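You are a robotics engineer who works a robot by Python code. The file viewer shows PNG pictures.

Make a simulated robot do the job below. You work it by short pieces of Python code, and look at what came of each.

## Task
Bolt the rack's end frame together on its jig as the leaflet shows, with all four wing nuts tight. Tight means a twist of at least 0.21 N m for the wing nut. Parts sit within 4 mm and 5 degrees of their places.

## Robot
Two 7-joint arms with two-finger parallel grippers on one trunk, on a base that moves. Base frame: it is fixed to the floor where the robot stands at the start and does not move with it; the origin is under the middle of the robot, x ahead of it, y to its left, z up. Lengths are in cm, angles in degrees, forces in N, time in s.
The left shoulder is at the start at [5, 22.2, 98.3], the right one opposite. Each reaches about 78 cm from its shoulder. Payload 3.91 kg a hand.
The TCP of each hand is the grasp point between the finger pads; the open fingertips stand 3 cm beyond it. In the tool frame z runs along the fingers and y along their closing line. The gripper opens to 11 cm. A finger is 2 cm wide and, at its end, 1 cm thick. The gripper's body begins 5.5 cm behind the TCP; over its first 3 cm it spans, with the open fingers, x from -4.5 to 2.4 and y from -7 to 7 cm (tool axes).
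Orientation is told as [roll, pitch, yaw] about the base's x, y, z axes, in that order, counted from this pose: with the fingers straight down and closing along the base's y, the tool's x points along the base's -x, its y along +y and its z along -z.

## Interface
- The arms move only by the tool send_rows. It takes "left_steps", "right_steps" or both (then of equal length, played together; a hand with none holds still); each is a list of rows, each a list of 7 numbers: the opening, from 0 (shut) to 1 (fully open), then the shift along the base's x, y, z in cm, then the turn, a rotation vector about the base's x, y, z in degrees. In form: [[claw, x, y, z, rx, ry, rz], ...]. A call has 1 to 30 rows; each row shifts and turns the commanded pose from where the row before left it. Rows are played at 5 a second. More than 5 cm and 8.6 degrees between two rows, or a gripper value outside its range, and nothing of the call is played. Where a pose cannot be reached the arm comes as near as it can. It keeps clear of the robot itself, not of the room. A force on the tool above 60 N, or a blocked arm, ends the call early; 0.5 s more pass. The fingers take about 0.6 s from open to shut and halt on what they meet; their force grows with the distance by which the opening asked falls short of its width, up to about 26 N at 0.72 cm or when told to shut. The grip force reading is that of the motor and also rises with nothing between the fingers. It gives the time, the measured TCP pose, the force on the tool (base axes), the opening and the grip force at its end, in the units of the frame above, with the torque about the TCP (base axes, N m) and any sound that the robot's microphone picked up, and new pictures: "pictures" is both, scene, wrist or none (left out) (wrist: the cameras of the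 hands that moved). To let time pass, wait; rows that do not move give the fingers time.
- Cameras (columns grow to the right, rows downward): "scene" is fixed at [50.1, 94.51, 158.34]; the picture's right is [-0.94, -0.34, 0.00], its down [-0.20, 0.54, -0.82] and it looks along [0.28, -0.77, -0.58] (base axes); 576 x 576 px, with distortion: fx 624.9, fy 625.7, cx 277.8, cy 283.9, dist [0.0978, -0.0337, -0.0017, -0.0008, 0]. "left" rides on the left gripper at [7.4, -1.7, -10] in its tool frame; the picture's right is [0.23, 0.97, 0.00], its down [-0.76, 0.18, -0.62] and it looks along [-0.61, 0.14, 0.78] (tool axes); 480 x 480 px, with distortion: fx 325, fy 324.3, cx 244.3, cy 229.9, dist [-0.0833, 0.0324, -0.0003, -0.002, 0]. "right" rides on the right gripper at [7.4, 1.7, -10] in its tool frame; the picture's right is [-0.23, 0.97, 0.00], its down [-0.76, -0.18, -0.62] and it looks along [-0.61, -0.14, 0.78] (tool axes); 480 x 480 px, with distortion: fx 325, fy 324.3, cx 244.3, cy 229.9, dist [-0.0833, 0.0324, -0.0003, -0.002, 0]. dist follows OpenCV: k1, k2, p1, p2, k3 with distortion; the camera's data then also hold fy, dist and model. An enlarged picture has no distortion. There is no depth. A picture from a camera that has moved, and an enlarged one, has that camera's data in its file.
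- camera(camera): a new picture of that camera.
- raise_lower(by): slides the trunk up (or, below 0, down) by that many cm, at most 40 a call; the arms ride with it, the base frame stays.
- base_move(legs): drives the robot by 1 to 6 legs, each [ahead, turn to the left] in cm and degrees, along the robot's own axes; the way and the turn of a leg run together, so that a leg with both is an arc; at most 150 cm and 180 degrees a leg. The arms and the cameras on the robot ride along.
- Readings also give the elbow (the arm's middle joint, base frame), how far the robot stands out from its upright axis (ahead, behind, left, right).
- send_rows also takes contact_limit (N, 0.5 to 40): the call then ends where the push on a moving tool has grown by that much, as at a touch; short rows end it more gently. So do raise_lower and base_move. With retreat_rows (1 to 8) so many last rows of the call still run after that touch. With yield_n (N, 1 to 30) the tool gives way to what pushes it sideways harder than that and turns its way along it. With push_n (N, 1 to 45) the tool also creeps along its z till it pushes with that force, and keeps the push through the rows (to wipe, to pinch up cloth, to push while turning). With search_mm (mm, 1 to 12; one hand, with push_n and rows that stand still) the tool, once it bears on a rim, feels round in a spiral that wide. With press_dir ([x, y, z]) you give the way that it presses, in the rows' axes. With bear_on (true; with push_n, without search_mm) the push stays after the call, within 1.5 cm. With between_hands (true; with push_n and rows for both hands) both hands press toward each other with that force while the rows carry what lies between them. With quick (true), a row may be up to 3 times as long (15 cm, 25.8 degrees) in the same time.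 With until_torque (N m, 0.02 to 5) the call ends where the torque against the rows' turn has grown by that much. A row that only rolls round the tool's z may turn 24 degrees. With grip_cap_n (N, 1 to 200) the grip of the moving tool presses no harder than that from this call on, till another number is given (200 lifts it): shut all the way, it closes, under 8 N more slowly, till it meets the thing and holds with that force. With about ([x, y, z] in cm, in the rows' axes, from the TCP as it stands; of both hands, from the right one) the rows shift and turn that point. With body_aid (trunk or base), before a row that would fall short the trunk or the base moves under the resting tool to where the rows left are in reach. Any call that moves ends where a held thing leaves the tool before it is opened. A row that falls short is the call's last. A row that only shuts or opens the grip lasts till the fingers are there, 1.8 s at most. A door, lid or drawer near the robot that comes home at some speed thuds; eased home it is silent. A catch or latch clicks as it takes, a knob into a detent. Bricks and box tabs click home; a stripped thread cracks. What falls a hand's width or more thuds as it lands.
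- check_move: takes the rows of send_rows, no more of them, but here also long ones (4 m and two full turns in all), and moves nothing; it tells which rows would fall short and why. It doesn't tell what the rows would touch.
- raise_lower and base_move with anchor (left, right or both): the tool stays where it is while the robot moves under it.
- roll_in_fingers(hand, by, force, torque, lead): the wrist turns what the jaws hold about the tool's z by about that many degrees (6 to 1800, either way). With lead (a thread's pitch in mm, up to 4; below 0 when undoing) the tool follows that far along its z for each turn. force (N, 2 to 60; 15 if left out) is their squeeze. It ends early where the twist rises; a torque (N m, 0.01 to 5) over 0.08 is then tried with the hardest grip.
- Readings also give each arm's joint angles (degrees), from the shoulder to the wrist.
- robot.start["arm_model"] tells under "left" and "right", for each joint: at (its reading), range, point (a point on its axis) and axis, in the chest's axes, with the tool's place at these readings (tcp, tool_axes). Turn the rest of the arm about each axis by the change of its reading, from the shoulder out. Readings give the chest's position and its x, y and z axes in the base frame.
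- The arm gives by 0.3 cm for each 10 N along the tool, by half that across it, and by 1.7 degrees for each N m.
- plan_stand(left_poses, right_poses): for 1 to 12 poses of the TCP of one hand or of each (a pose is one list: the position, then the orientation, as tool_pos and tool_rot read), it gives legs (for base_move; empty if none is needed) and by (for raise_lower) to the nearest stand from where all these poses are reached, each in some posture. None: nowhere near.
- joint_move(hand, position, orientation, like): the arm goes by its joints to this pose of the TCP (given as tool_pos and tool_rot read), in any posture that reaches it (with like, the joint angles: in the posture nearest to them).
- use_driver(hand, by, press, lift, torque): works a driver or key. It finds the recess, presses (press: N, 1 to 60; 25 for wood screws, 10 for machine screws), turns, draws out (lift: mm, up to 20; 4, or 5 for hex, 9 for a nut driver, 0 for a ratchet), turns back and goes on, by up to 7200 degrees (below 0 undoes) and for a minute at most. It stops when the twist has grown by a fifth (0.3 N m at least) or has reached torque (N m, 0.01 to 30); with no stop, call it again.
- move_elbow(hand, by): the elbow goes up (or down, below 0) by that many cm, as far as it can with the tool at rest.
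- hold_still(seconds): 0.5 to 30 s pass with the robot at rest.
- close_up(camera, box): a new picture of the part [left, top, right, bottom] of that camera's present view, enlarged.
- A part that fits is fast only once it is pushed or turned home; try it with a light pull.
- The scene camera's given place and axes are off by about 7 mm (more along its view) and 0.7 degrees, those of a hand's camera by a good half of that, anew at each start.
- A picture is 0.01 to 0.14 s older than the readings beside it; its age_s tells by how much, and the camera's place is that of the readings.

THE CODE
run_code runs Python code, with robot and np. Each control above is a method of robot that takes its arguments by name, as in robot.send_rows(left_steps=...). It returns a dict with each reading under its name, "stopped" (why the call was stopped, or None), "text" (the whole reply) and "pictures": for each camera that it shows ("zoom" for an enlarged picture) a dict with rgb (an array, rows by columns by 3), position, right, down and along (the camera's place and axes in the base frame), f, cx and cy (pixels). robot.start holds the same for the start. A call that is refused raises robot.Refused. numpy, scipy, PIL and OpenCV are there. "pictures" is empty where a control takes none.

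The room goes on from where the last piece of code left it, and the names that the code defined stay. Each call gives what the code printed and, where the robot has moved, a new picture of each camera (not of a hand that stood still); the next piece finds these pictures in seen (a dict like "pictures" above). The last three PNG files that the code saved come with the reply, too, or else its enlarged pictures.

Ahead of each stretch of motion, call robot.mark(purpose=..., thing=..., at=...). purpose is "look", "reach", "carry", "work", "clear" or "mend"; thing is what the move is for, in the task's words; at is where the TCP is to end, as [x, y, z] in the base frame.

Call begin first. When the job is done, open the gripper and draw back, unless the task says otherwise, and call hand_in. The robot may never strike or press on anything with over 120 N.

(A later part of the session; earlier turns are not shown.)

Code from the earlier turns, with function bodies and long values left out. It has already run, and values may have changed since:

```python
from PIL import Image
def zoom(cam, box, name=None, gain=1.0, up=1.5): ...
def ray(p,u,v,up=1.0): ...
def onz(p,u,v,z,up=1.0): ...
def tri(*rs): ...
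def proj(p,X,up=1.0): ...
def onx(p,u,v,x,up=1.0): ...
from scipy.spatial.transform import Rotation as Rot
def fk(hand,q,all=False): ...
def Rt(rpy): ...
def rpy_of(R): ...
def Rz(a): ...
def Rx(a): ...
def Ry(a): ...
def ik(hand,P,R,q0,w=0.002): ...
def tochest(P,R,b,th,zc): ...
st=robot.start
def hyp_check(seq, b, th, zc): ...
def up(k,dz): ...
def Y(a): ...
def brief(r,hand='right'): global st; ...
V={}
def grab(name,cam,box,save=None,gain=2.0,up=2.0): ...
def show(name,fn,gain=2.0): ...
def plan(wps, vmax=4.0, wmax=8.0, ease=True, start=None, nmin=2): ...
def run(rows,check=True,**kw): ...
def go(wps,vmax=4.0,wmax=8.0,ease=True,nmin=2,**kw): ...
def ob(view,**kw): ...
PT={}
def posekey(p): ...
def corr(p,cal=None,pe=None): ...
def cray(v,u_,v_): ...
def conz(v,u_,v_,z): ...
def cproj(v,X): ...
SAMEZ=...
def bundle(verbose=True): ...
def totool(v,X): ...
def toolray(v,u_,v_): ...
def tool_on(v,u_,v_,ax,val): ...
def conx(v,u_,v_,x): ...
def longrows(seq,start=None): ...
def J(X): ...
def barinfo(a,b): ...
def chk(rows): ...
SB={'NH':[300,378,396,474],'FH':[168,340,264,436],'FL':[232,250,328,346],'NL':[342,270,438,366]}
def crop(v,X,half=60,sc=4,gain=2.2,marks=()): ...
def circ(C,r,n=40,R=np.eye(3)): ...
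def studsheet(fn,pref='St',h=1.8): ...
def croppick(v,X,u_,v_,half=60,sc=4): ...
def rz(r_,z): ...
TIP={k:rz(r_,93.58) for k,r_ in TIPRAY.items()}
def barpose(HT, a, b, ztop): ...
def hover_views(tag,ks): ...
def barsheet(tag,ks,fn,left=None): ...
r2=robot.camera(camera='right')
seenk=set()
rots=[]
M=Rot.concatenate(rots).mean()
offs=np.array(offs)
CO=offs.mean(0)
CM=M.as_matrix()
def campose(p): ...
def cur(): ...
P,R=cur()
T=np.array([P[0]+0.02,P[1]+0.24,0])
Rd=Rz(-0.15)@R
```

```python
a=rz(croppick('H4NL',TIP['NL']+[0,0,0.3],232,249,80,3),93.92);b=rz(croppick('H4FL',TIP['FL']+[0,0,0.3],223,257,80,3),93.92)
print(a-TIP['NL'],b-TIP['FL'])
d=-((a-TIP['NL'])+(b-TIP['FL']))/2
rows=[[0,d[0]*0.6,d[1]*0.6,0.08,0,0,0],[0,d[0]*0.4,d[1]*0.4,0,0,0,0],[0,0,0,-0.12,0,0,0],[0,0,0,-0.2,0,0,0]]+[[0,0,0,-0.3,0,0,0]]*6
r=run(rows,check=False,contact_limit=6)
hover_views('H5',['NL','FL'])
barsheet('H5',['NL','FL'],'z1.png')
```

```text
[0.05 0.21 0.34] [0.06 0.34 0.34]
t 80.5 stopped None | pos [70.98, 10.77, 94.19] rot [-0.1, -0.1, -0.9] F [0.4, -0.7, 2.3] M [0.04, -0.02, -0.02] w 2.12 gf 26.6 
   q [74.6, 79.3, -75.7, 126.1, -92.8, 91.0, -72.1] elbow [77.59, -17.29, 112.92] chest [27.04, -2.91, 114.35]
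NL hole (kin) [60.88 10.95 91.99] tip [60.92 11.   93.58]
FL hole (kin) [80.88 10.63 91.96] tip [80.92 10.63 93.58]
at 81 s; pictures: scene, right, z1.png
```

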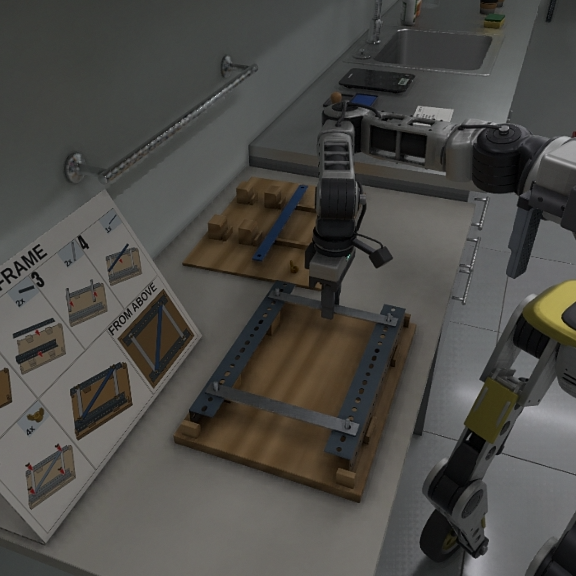

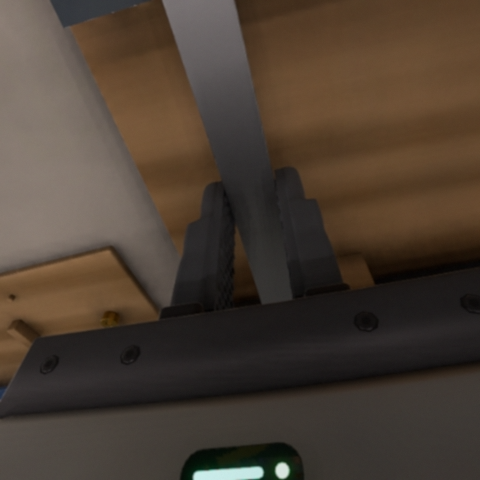

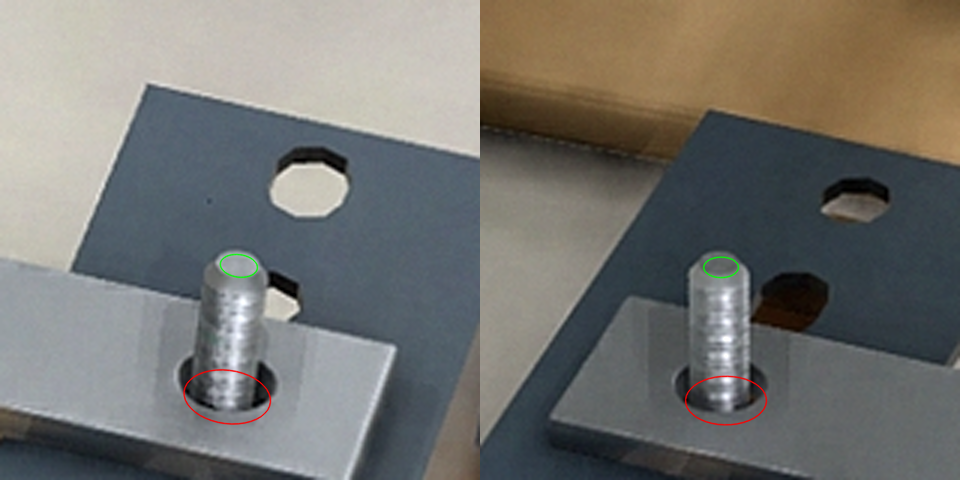

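```python
cg,ag,_=barinfo('u1','u2')
robot.mark(purpose='clear',thing='second cross bar',at=[71,10.8,97.5])
r=run([[0.26,0,0,0,0,0,0],[0.31,0,0,0.2,0,0,0],[0.31,0,0,1.2,0,0,0],[0.31,0,0,1.9,0,0,0]],check=False)
robot.mark(purpose='reach',thing='diagonal',at=[float(cg[0]),float(cg[1]),90.3])
r=go([([73,7,99.5],Y(-10),0.3),([82,-7,99.5],Y(-48),0.29),([90.5,-19,96.5],Y(-84),0.28),([cg[0],cg[1],92.6],Y(-90+ag),0.28),([cg[0],cg[1],90.3],Y(-90+ag),0.28)],vmax=3.8,wmax=7.5)
grab('R22a','right',[110,0,420,310],'z1.png',1.8)
grab('S22a','scene',[235,180,331,276],'z2.png',2.2,1.6);
hover_views('St',['NH','FH','FL','NL']);studsheet('z3.png')
```

```text
t 82.4 stopped None | pos [71.01, 10.8, 97.32] rot [0.0, -0.1, -0.9] F [1.0, 0.1, 0.6] M [0.01, -0.02, 0.01] w 3.42 gf 0.0 
   q [77.8, 79.1, -72.4, 126.1, -88.6, 95.8, -71.8] elbow [77.72, -17.06, 113.13] chest [27.06, -2.91, 114.34]
t 85.9 stopped None | pos [91.6, -21.54, 90.38] rot [0.2, 0.2, -88.0] F [0.1, -0.5, 0.1] M [0.02, 0.0, -0.03] w 3.15 gf 0.0 
   q [77.5, 119.2, -93.8, 88.9, -83.4, 75.2, -62.8] elbow [66.22, -33.55, 116.49] chest [27.06, -2.87, 114.02]
at 86 s; pictures: scene, right, z1.png, z2.png, z3.png
```

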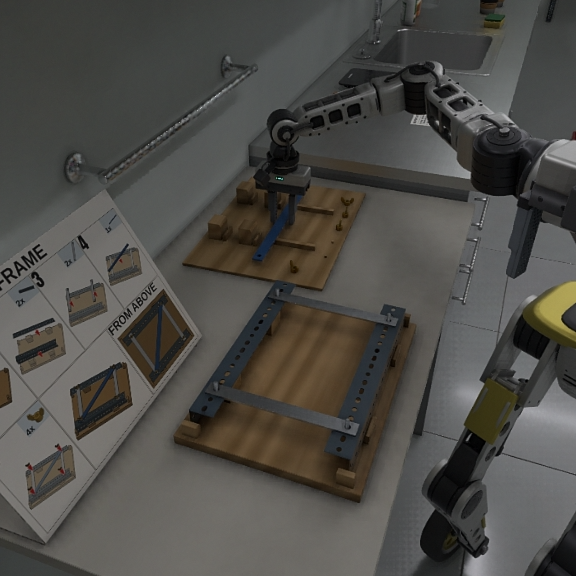

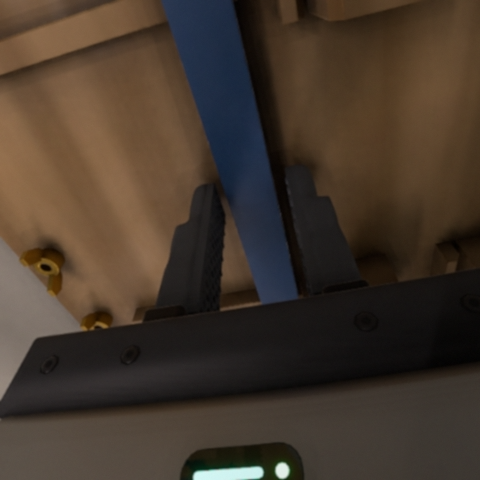

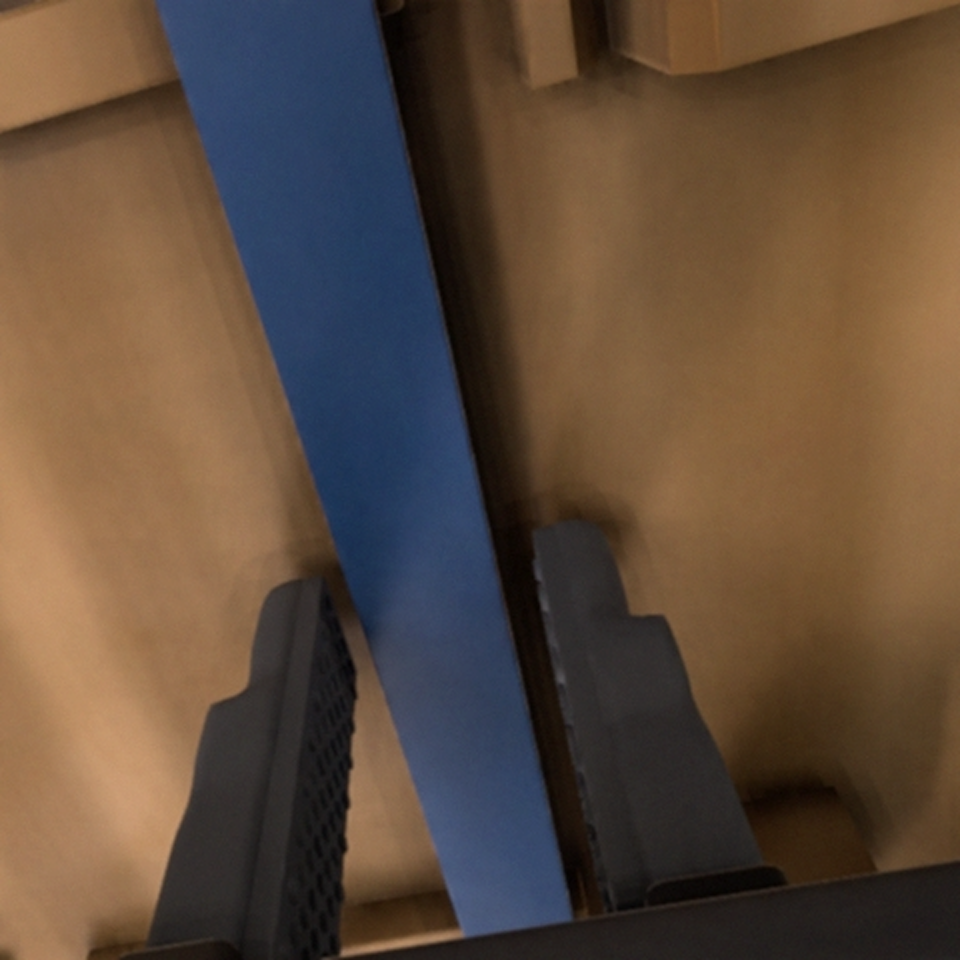

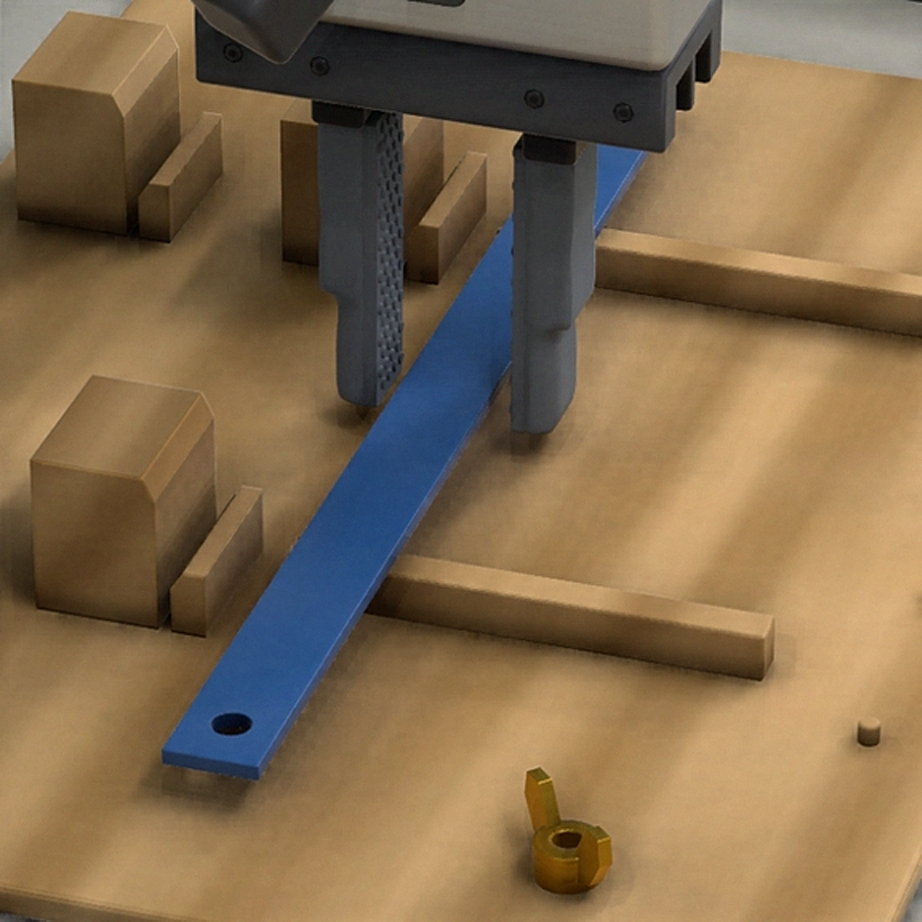

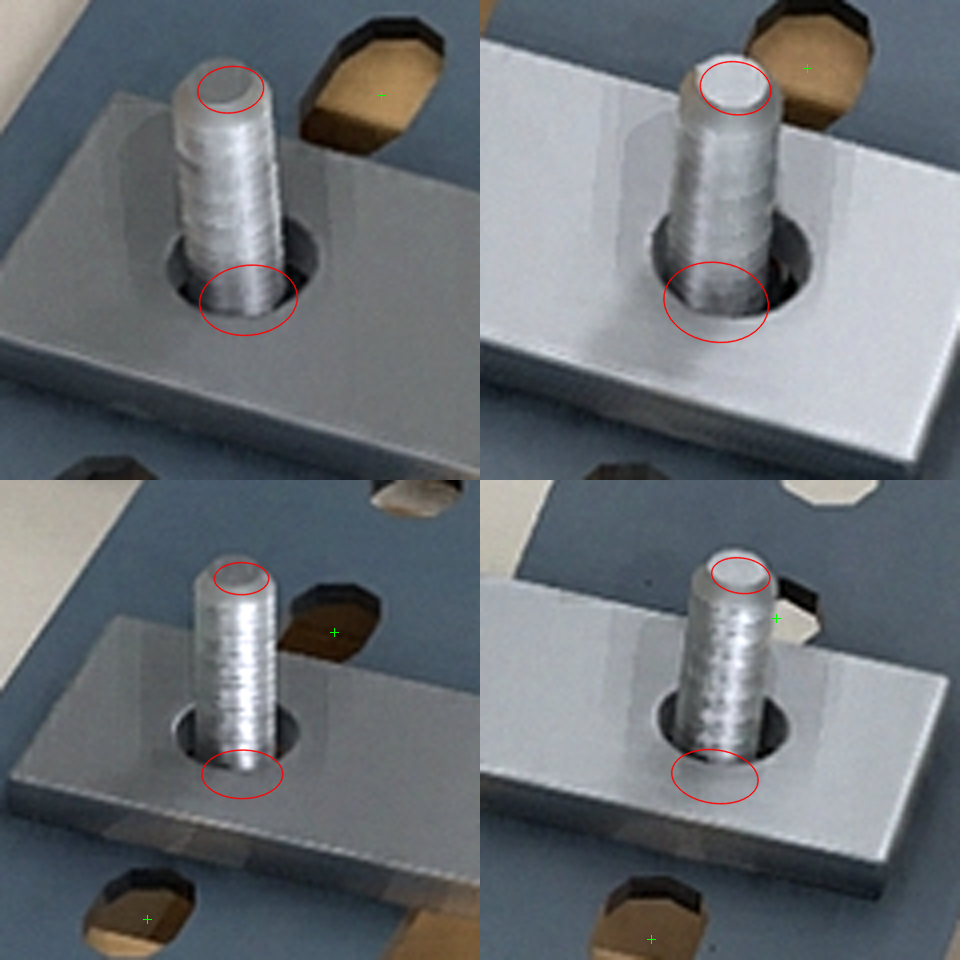

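```python
r=run([[0.17,-0.03,0,0,0,0,0.1],[0,0,0,0,0,0,0],[0,0,0,0,0,0,0]],check=False)
grab('S23a','scene',[235,180,331,276],None,2.2,1.6);
Pg,Rg=cur()
HT=[Rg.T@(PT[k]-Pg) for k in ('u1','u2')];print(HT)
HT=[np.array([h[0],-0.01,h[2]]) for h in HT]
Pn,Rn=barpose(HT,TIP['NH'],TIP['FL'],94.55);print(Pn,rpy_of(Rn))
robot.mark(purpose='carry',thing='diagonal',at=[float(Pn[0]),float(Pn[1]),94.55])
r=go([(Pg+[0,0,3.2],Rg,0),([89.5,-17,98.7],Y(-85),0),([79,5,100],Y(-68),0),(Pn+[0.3,-0.8,2.6],Rz(-1)@Rn,0),(Pn+[0,0,1.0],Rn,0),(Pn,Rn,0)],vmax=3.6,wmax=7.5)
hover_views('H6',['NH','FL']);grab('R24a','right',[110,0,420,310],'z2.png',1.8);grab('L24','left',[40,0,140,100],None,2,1.0)
barsheet('H6',['NH','FL'],'z1.png','L24');print(cur()[0])
```

```text
t 86.7 stopped None | pos [91.57, -21.54, 90.38] rot [0.3, 0.2, -88.0] F [-0.3, 0.0, -0.6] M [-0.03, -0.05, 0.03] w 2.16 gf 25.4 
   q [77.5, 119.3, -93.8, 89.1, -83.5, 75.1, -62.7] elbow [66.08, -33.76, 116.56] chest [27.07, -2.86, 114.02]
[array([15.94, -0.11,  2.21]), array([-15.89,  -0.04,   2.11])]
[71.2  23.18 96.71] [  0.     0.18 -52.2 ]
t 90.9 stopped None | pos [71.11, 23.29, 96.49] rot [-0.3, -0.2, -52.4] F [-0.8, -0.6, -0.9] M [-0.02, 0.03, 0.01] w 2.16 gf 25.9 
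   q [77.8, 53.4, -70.2, 102.7, -94.8, 101.4, -19.6] elbow [78.04, -4.05, 110.17] chest [27.06, -2.9, 113.5]
NH hole (kin) [61.37 35.87 94.24] tip [61.42 35.77 93.58]
FL hole (kin) [80.8  10.66 94.41] tip [80.92 10.63 93.58]
[71.11 23.26 96.49]
at 91 s; pictures: scene, right, z2.png, z1.png
```

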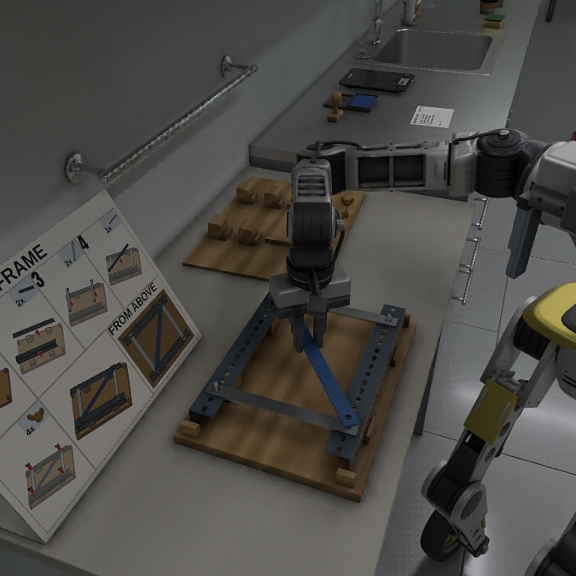

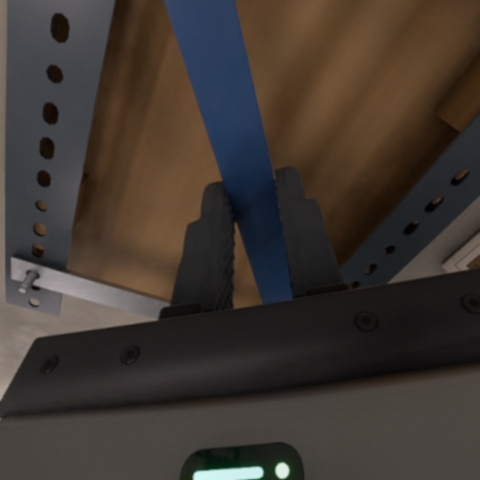

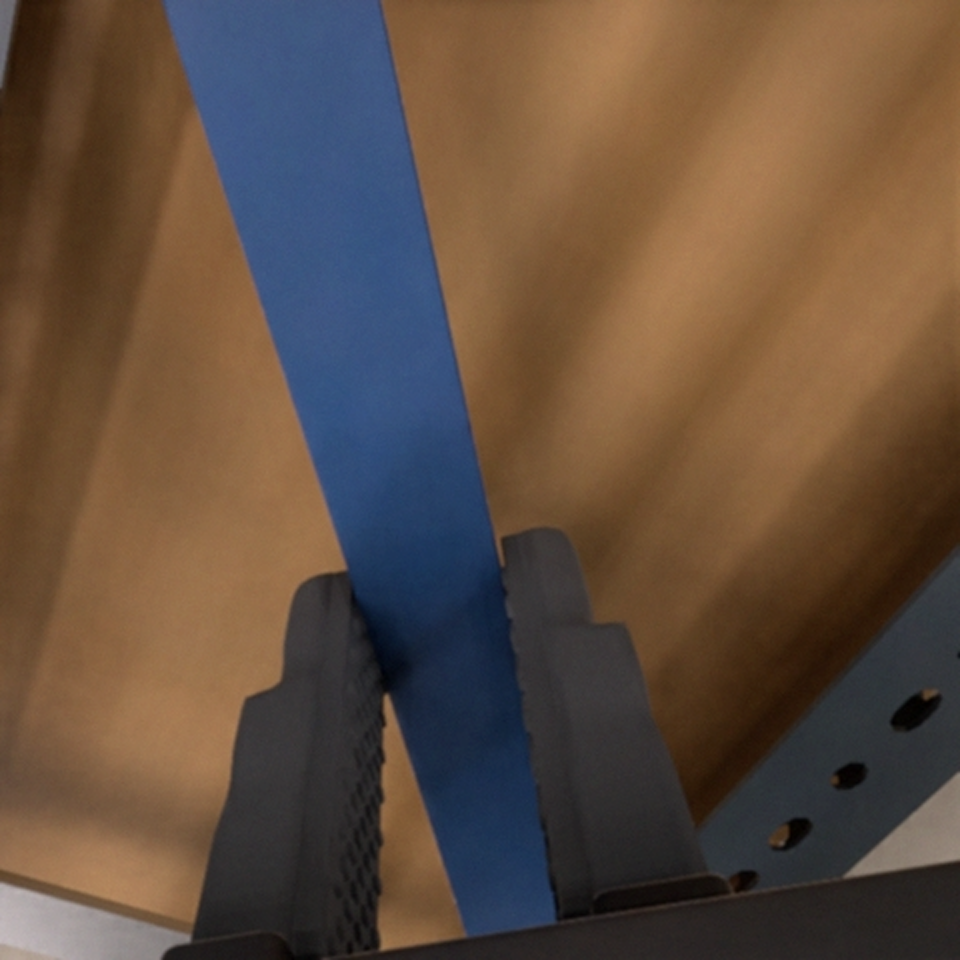

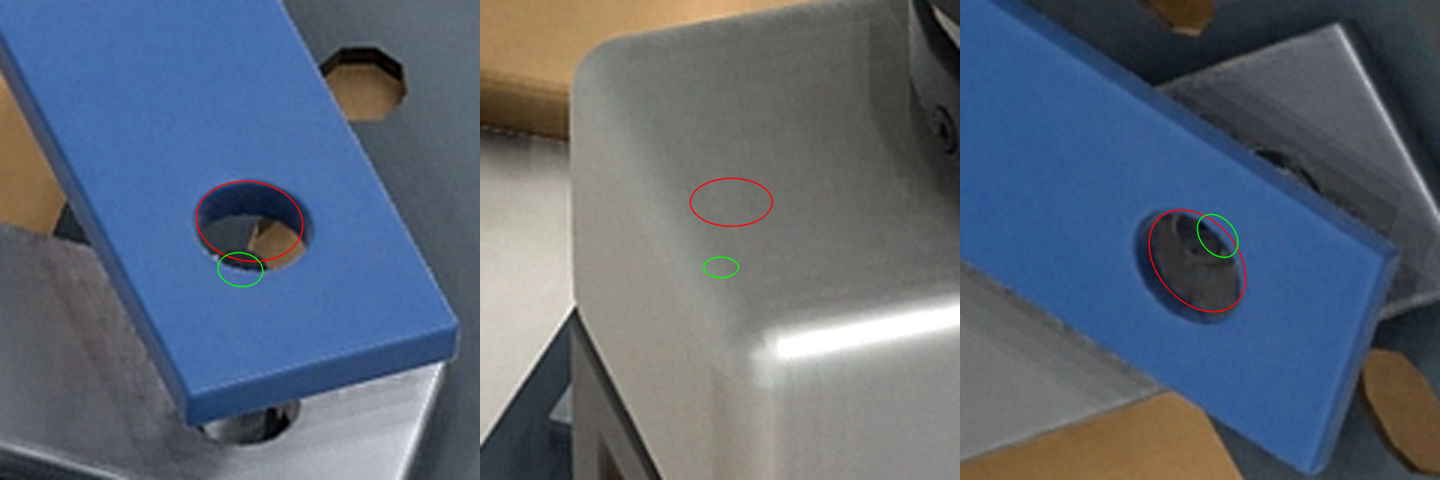

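```python
rows=[[0,0.05,-0.06,-0.2,0.1,0.1,0.08],[0,0,0,-0.25,0,0,0]]+[[0,0,0,-0.28,0,0,0]]*7
r=run(rows,check=False,contact_limit=6)
hover_views('H7',['NH','FL']);grab('L25','left',[40,0,140,100],None,2,1.0)
barsheet('H7',['NH','FL'],'z1.png','L25');print(cur()[0])
```

```text
t 93.3 stopped stopped in row 9 (right hand): the force on the tool changed by as much as was asked; the commanded pose now lies on the row's line, as far along as the tool got | pos [71.2, 23.38, 94.64] rot [-0.1, 0.0, -52.2] F [-0.6, -0.7, 0.5] M [0.03, 0.02, -0.02] w 2.16 gf 26.1 
   q [75.8, 53.8, -70.9, 102.7, -96.3, 99.2, -20.1] elbow [77.89, -4.67, 109.4] chest [27.04, -2.92, 113.49]
NH hole (kin) [61.47 35.89 92.5 ] tip [61.42 35.77 93.58]
FL hole (kin) [80.96 10.72 92.61] tip [80.92 10.63 93.58]
[71.25 23.3  94.72]
at 93 s; pictures: scene, right, z1.png
```

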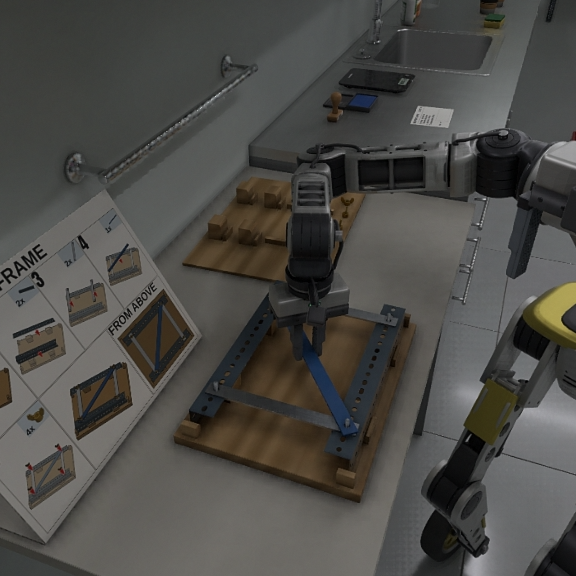

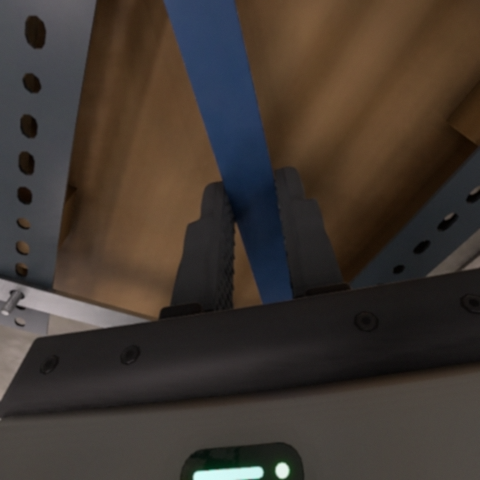

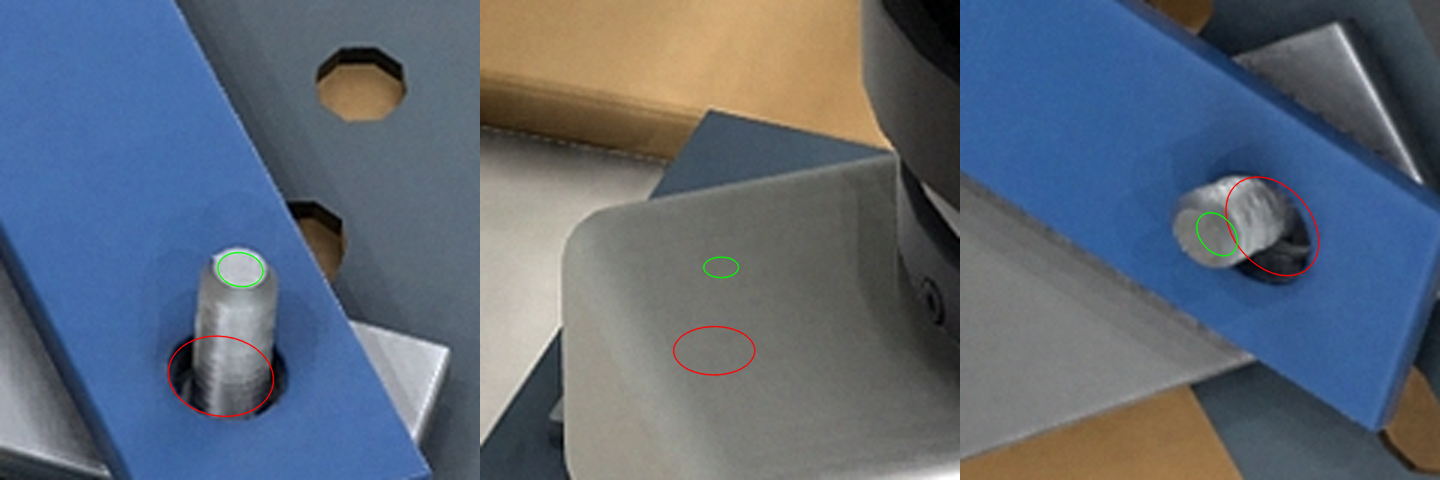

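```python
ob('zN',n2=(590,442)); ob('R19a',n2=(20,792)); ob('R21c',n1=(710,611),p1=(152,483),trNH=(727,192)); SAMEZ[5]+=['n2']
bundle(False)
for k in ('n1','n2','n3','n4','trNH'): print(k,PT[k])
print('n4 wing tops',tri(cray('zN',621,133),cray('R3d',250,689)),tri(cray('zN',737,143),cray('R3d',110,696)))
print('n1 wing tops',tri(cray('zN',64,822),cray('R3c',281,283)))
zw=88.45
WING={}
for k,(v,a,b) in {'n1':('R3c',(138,138),(281,283)),'n2':('L1b',(466,181),(546,179)),'n3':('L1b',(275,190),(354,187)),'n4':('R3d',(110,696),(250,689))}.items():
    A=conz(v,*a,zw);B=conz(v,*b,zw);WING[k]=np.degrees(np.arctan2(*(B-A)[[1,0]]));print(k,(A+B)/2,np.linalg.norm(B-A),WING[k])
print('span',np.linalg.norm(conz('R3d',95,672,88.1)-conz('R3d',274,664,88.1)),'boss',np.linalg.norm(conz('R3c',162,195,87.53)-conz('R3c',268,197,87.53)),'bore',np.linalg.norm(conz('R3c',190,196,87.53)-conz('R3c',239,196,87.53)))
print(conz('R19a',40,875,zw),conz('R22a',0,0,zw))
```

```text
scene [ 0.32 -0.5   0.02 -0.39 -0.16  0.09] +- [0.16 0.16 0.17 0.05 0.07 0.07]
left [-0.32 -0.05  0.33 -0.17 -0.31  0.28] +- [0.09 0.13 0.11 0.13 0.11 0.08]
right [-0.46 -0.31 -0.46  0.3   0.05  0.54] +- [0.04 0.06 0.11 0.07 0.08 0.07]
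  big zT trNH [-4.37  0.09]
  big R1a Bc2 [-2.76 -5.29]
rms 0.8730013638608279
n1 [83.09 -4.94 87.56]
n2 [ 79.01 -24.07  87.55]
n3 [ 79.26 -30.07  87.54]
n4 [ 80.36 -35.81  87.54]
trNH [76.05 -1.24 86.53]
n4 wing tops (array([ 81.6 , -35.61,  88.46]), [0.002794596542531007, 0.002794596542532424]) (array([ 79.11, -36.01,  88.44]), [0.021493779759736677, 0.021493779759715437])
n1 wing tops (array([84.04, -5.73, 88.54]), [0.005023952182544257, 0.00502395218255006])
n1 [83.08 -4.93 88.45] 2.5344890892889484 -40.62854532380589
n2 [ 79.01 -23.94  88.45] 2.4882415825586333 91.1601992906302
n3 [ 79.24 -29.95  88.45] 2.4826573382260926 91.85779688572117
n4 [ 80.36 -35.8   88.45] 2.4880576570495907 8.139325637686579
span 3.1847980242605645 boss 1.4313247457883946 bore 0.662103692460973
[ 79.08 -25.34  88.45] [ 88.73 -13.27  88.45]
at 93 s; pictures: none, as the robot has not moved
```

```python
robot.mark(purpose='clear',thing='diagonal',at=[71.2,23.3,98])
r=run([[0.26,0,0,0,0,0,0],[0.31,0,0,0.2,0,0,0],[0.31,0,0,1.2,0,0,0],[0.31,0,0,1.9,0,0,0]],check=False)
n=PT['n1'];yw=WING['n1']
robot.mark(purpose='reach',thing='first wing nut',at=[float(n[0]),float(n[1]),89.9])
r=go([([73.5,17.5,99.5],Y(-50),0.3),([81.5,-1.5,98],Y(-42),0.27),([n[0],n[1],93.5],Y(yw),0.26),([n[0],n[1],89.95],Y(yw),0.26)],vmax=3.5,wmax=7.5)
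grab('R26a','right',[180,120,330,270],'z1.png',2.0)
grab('S26a','scene',[245,215,341,311],'z2.png',2.2,1.6);
grab('S26b','scene',[175,255,425,505],'z3.png',2.2,1.7);
```

```text
t 94.8 stopped None | pos [71.3, 22.95, 98.08] rot [0.0, 0.1, -52.2] F [-0.5, 0.2, 0.7] M [0.03, 0.03, 0.0] w 3.48 gf 0.0 
   q [79.1, 53.7, -69.0, 102.6, -93.6, 103.2, -19.8] elbow [78.26, -4.1, 110.93] chest [27.04, -2.92, 113.5]
t 97.8 stopped None | pos [82.93, -4.74, 89.8] rot [-0.3, 0.0, -40.5] F [0.0, 0.5, 0.0] M [0.01, -0.01, 0.0] w 2.89 gf 0.1 
   q [68.3, 108.4, -83.5, 115.2, -89.8, 74.4, -71.7] elbow [70.52, -29.77, 116.49] chest [27.15, -2.92, 113.64]
at 98 s; pictures: scene, right, z1.png, z2.png, z3.png
```

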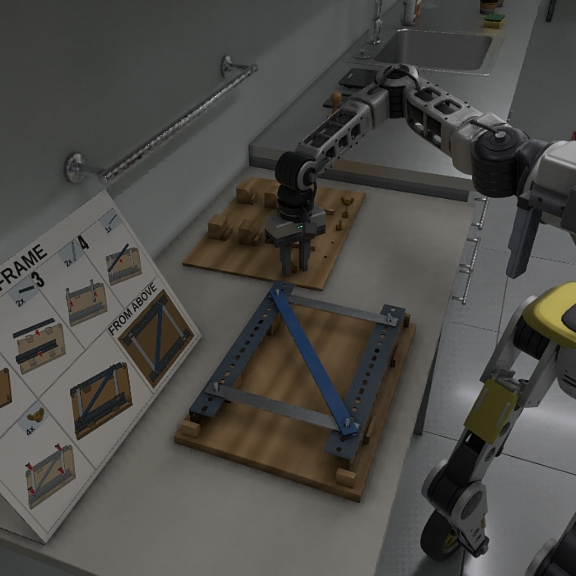

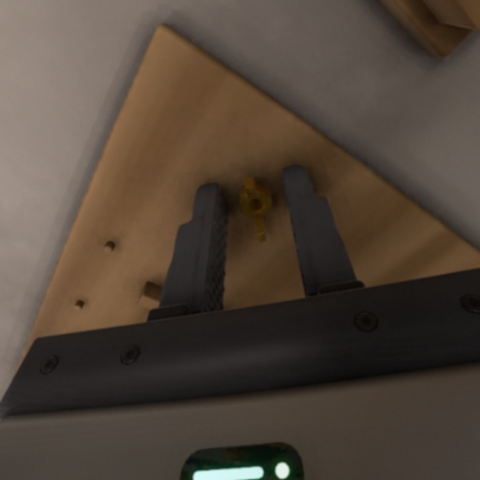

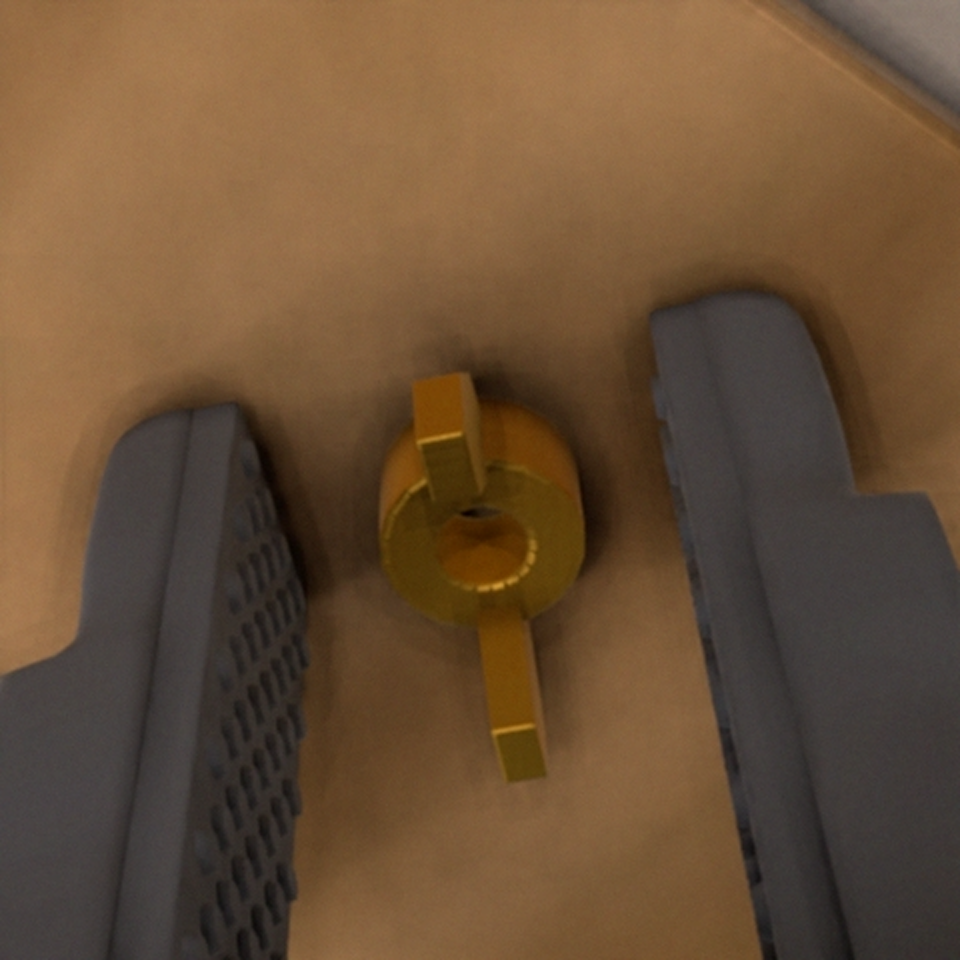

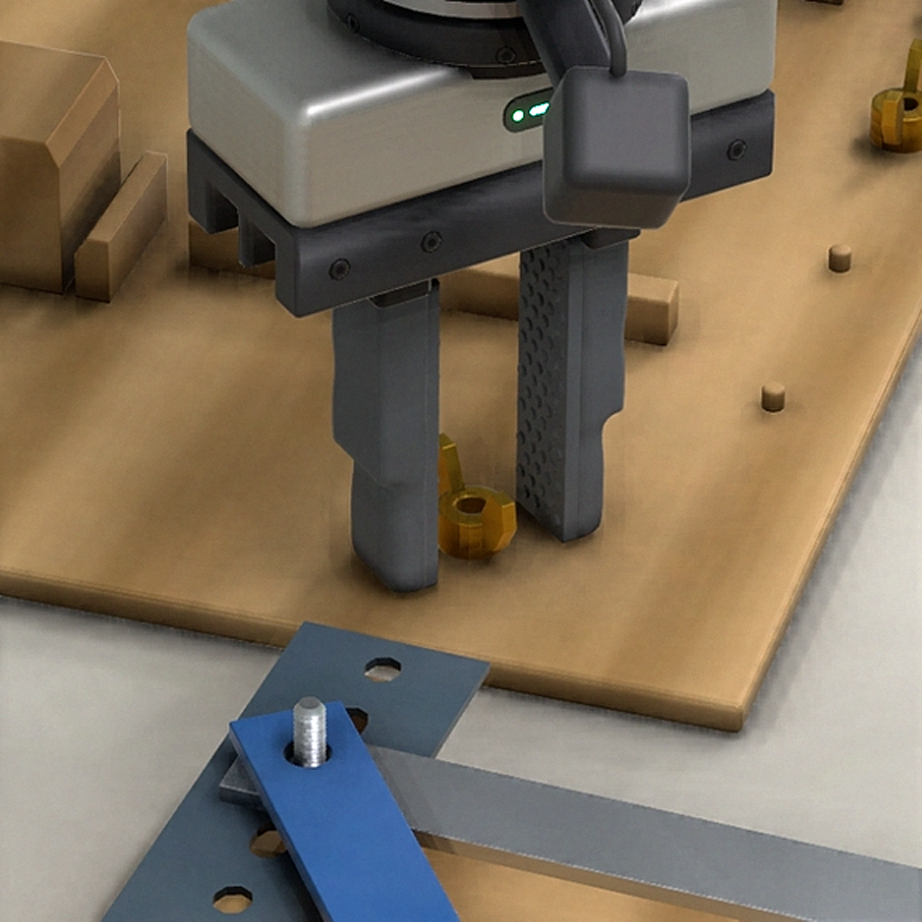

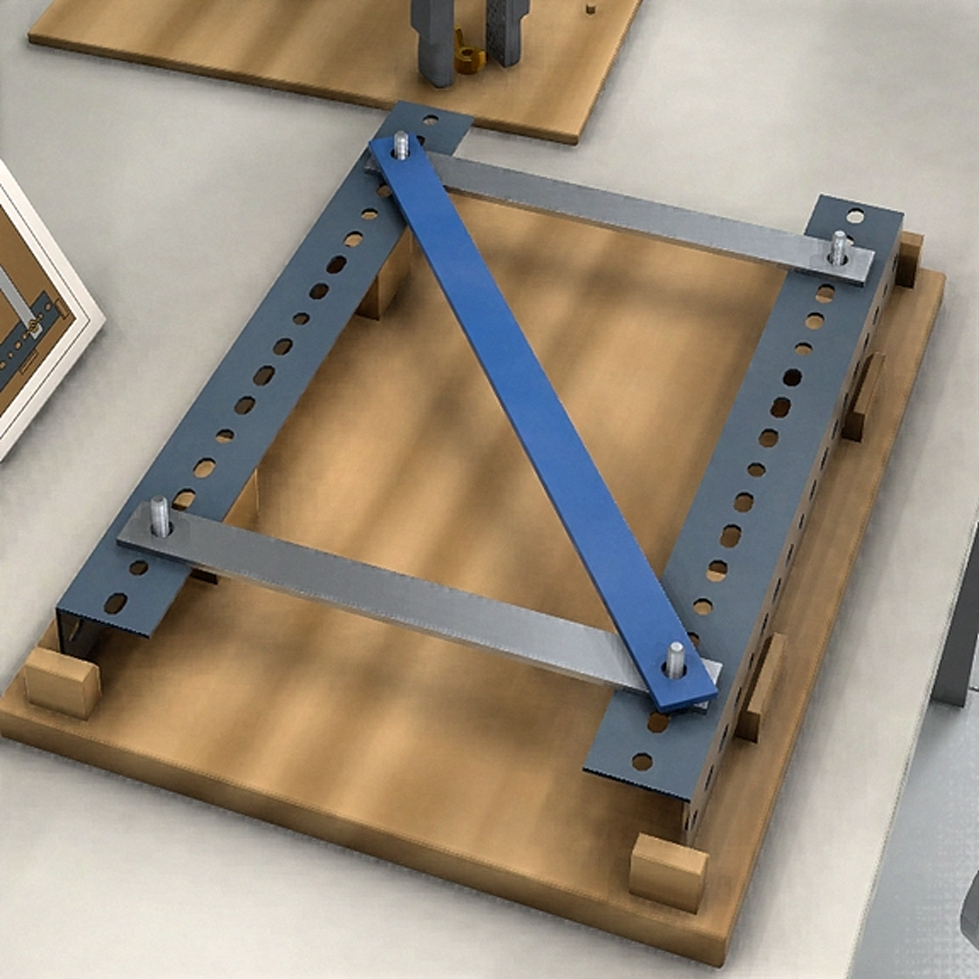

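```python
def toolray(v,u_,v_):
    p=V[v];o,d=ray(corr(p,None,np.zeros(6)),u_,v_,p['up']);P,R=campose(p);return R.T@(o-P),R.T@d
def toolproj(v,X):
    p=V[v];P,R=campose(p);return proj(corr(p,None,np.zeros(6)),P+np.atleast_2d(X)@R.T,p['up'])
P,R=cur();print(P,rpy_of(R),R.T@(PT['n1']-P))
zt=P[2]-87.55
print('boss',tool_on('R26a',483,545,2,zt),'wings',tool_on('R26a',449,468,2,zt-0.9),tool_on('R26a',521,755,2,zt-0.9))
print('tips',tool_on('R26a',237,404,2,3),tool_on('R26a',305,605,2,3),tool_on('R26a',650,317,2,3))
```

```text
[82.9  -4.75 89.79] [ -0.25   0.05 -40.59] [-0.27 -0.02  2.23]
boss [-0.31  0.03  2.24] wings [0.93 0.04 1.34] [-1.58  0.    1.34]
tips [ 0.83 -1.55  3.  ] [-1.04 -1.54  3.  ] [0.8  1.52 3.  ]
at 98 s; pictures: 259_zoom.png
```

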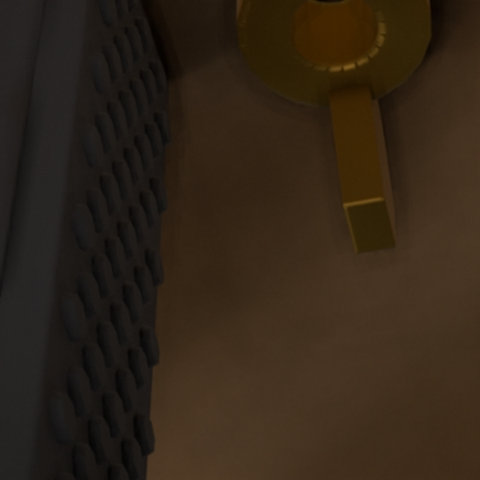

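```python
d=R@np.array([-0.24,0,0])
r=run([[0.24,d[0]*0.7,d[1]*0.7,0.05,0.15,0,0],[0.2,d[0]*0.3,d[1]*0.3,0,0.05,0,0],[0.17,0,0,0,0,0,0],[0.05,0,0,0,0,0,0],[0.05,0,0,0,0,0,0]],check=False)
grab('R27a','right',[180,120,330,270],'z1.png',2.0);
P,R=cur();print(P,rpy_of(R),R.T@(PT['n1']-P))
```

```text
t 99.2 stopped None | pos [83.03, -4.77, 89.93] rot [-0.2, 0.0, -40.5] F [0.3, 0.0, 0.1] M [0.01, 0.01, -0.01] w 1.39 gf 21.2 
   q [68.2, 108.4, -83.4, 114.6, -89.5, 74.5, -72.4] elbow [70.52, -29.77, 116.49] chest [27.15, -2.91, 113.64]
[83.1  -4.85 89.95] [ -0.13   0.05 -40.54] [-0.06 -0.07  2.38]
at 99 s; pictures: scene, right, z1.png
```

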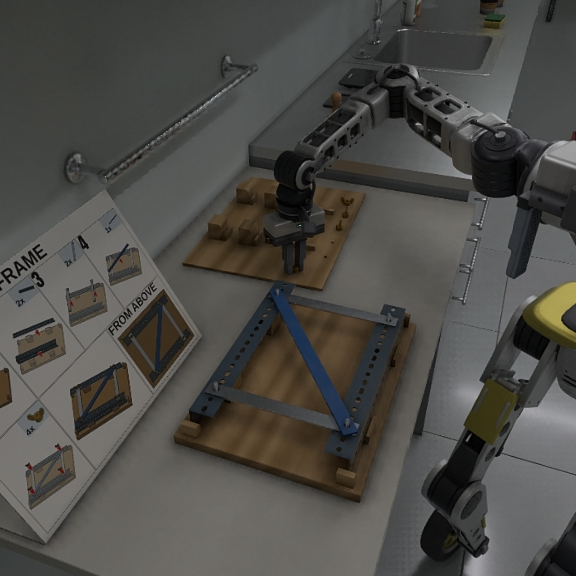

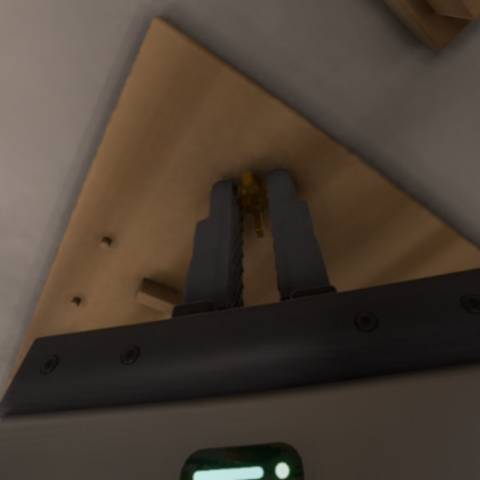

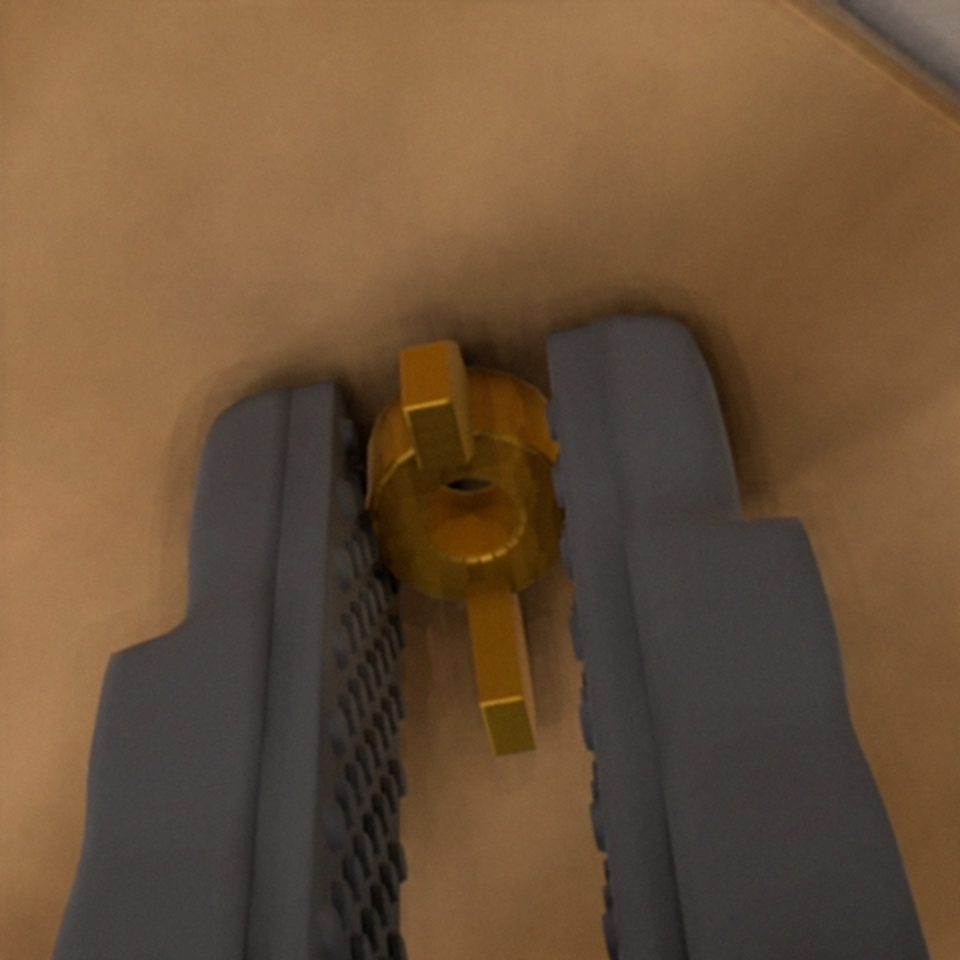

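```python
Pg,Rg=cur();NB=3.33
print('boss',tool_on('R27a',472,517,2,2.33))
S_=TIP['NH'];yw=85
Pn=np.array([S_[0],S_[1],93.58+NB+0.65])
robot.mark(purpose='carry',thing='first wing nut',at=[float(S_[0]),float(S_[1]),96.8])
r=go([(Pg+[0,0,3.5],Rg,0.05),([80.5,0,99.5],Y(-25),0.05),([70,19,101.5],Y(30),0.05),(Pn+[0.5,-1,3],Y(yw-3),0.05),(Pn+[0,0,1.0],Y(yw),0.05),(Pn,Y(yw),0.05)],vmax=3.6,wmax=8)
def nutviews(tag,k,fn='z1.png',left=False):
    grab(tag+'s','scene',SB[k],None,2.2,1.0);grab(tag+'r','right',[180,120,330,270],None,2.0,1.0)
    P,R=cur();X=P+R@np.array([0,0,NB]);print('nut bottom (kin)',X,'off',X-TIP[k],'rpy',rpy_of(R))
    mk=[(circ(X,0.72),(255,0,0)),(circ(X+[0,0,1],0.72),(255,0,0)),(circ(TIP[k],0.17),(0,255,0)),(circ(TIP[k]-[0,0,1.06 if k in('NH','FL') else 1.45],0.3),(0,255,0))]
    ims=[crop(tag+'s',TIP[k]+[0,0,0.5],half=120,sc=2,marks=mk)[0],crop(tag+'r',P+R@np.array([0.3,0,NB]),half=240,sc=1,marks=mk,gain=2.6)[0]]
    if left:
        grab(tag+'l','left',[40,0,140,100],None,2,1.0);ims.append(crop(tag+'l',TIP[k]+[0,0,0.5],half=120,sc=2,marks=mk)[0])
    Image.fromarray(np.hstack(ims)).save(fn)
nutviews('N1','NH',left=True)
```

```text
boss [-0.12 -0.01  2.33]
t 103.7 stopped None | pos [61.57, 35.71, 97.42] rot [0.0, -0.2, 85.1] F [0.1, 0.1, 0.4] M [-0.03, 0.0, -0.01] w 1.39 gf 21.0 
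   q [85.8, 25.7, -78.6, 81.7, -95.2, 98.7, -149.2] elbow [72.07, 9.29, 112.17] chest [27.08, -2.74, 113.88]
nut bottom (kin) [61.6  35.59 94.06] off [ 0.18 -0.18  0.48] rpy [ 0.05 -0.19 85.08]
at 104 s; pictures: scene, right, z1.png
```

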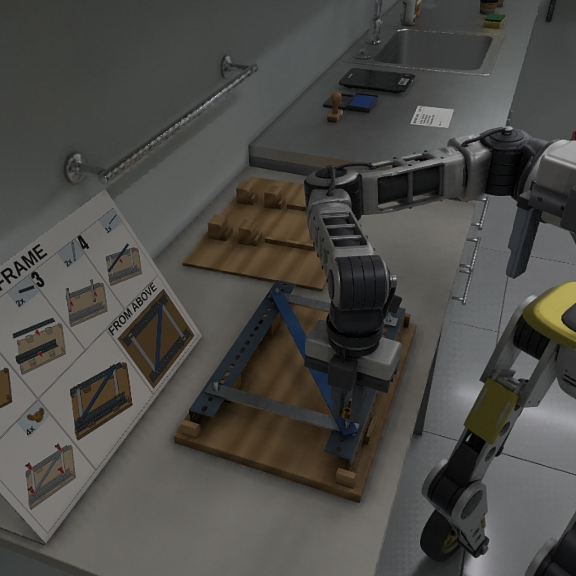

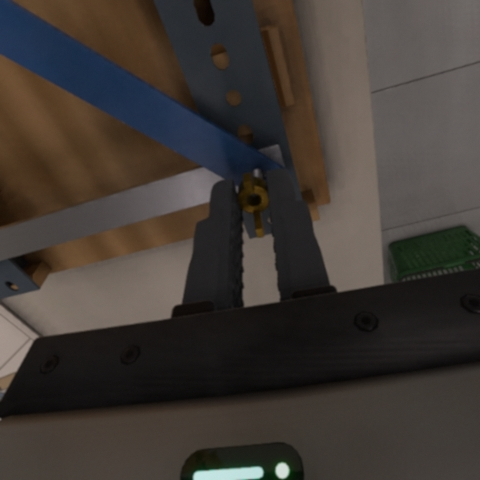

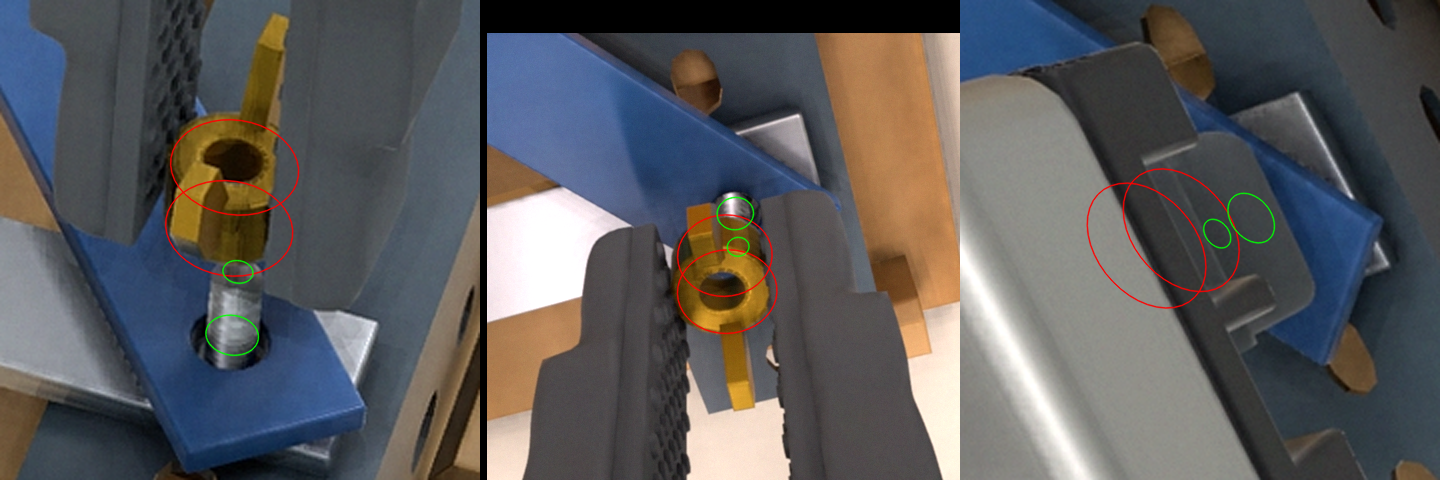

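```python
print('boss top (scene)',rz(croppick('N1s',TIP['NH']+[0,0,0.5],234,160,120,2),95.09)-TIP['NH'])
r=run([[0.05,-0.09,0.11,-0.15,0,0.1,0],[0.05,-0.06,0.07,-0.15,0,0.05,0],[0.05,0,0,-0.1,0,0,0]],check=False)
nutviews('N2','NH')
```

```text
boss top (scene) [ 0.2  -0.24  1.51]
t 104.6 stopped None | pos [61.29, 35.86, 97.19] rot [0.1, 0.0, 84.8] F [-0.5, 0.4, 0.5] M [0.04, 0.0, 0.01] w 1.39 gf 21.4 
   q [85.6, 25.3, -78.8, 81.3, -95.3, 98.5, -149.1] elbow [72.08, 9.54, 111.9] chest [27.08, -2.74, 113.88]
nut bottom (kin) [61.34 35.75 93.78] off [-0.08 -0.02  0.2 ] rpy [ 0.07  0.   84.86]
at 105 s; pictures: scene, right, z1.png
```

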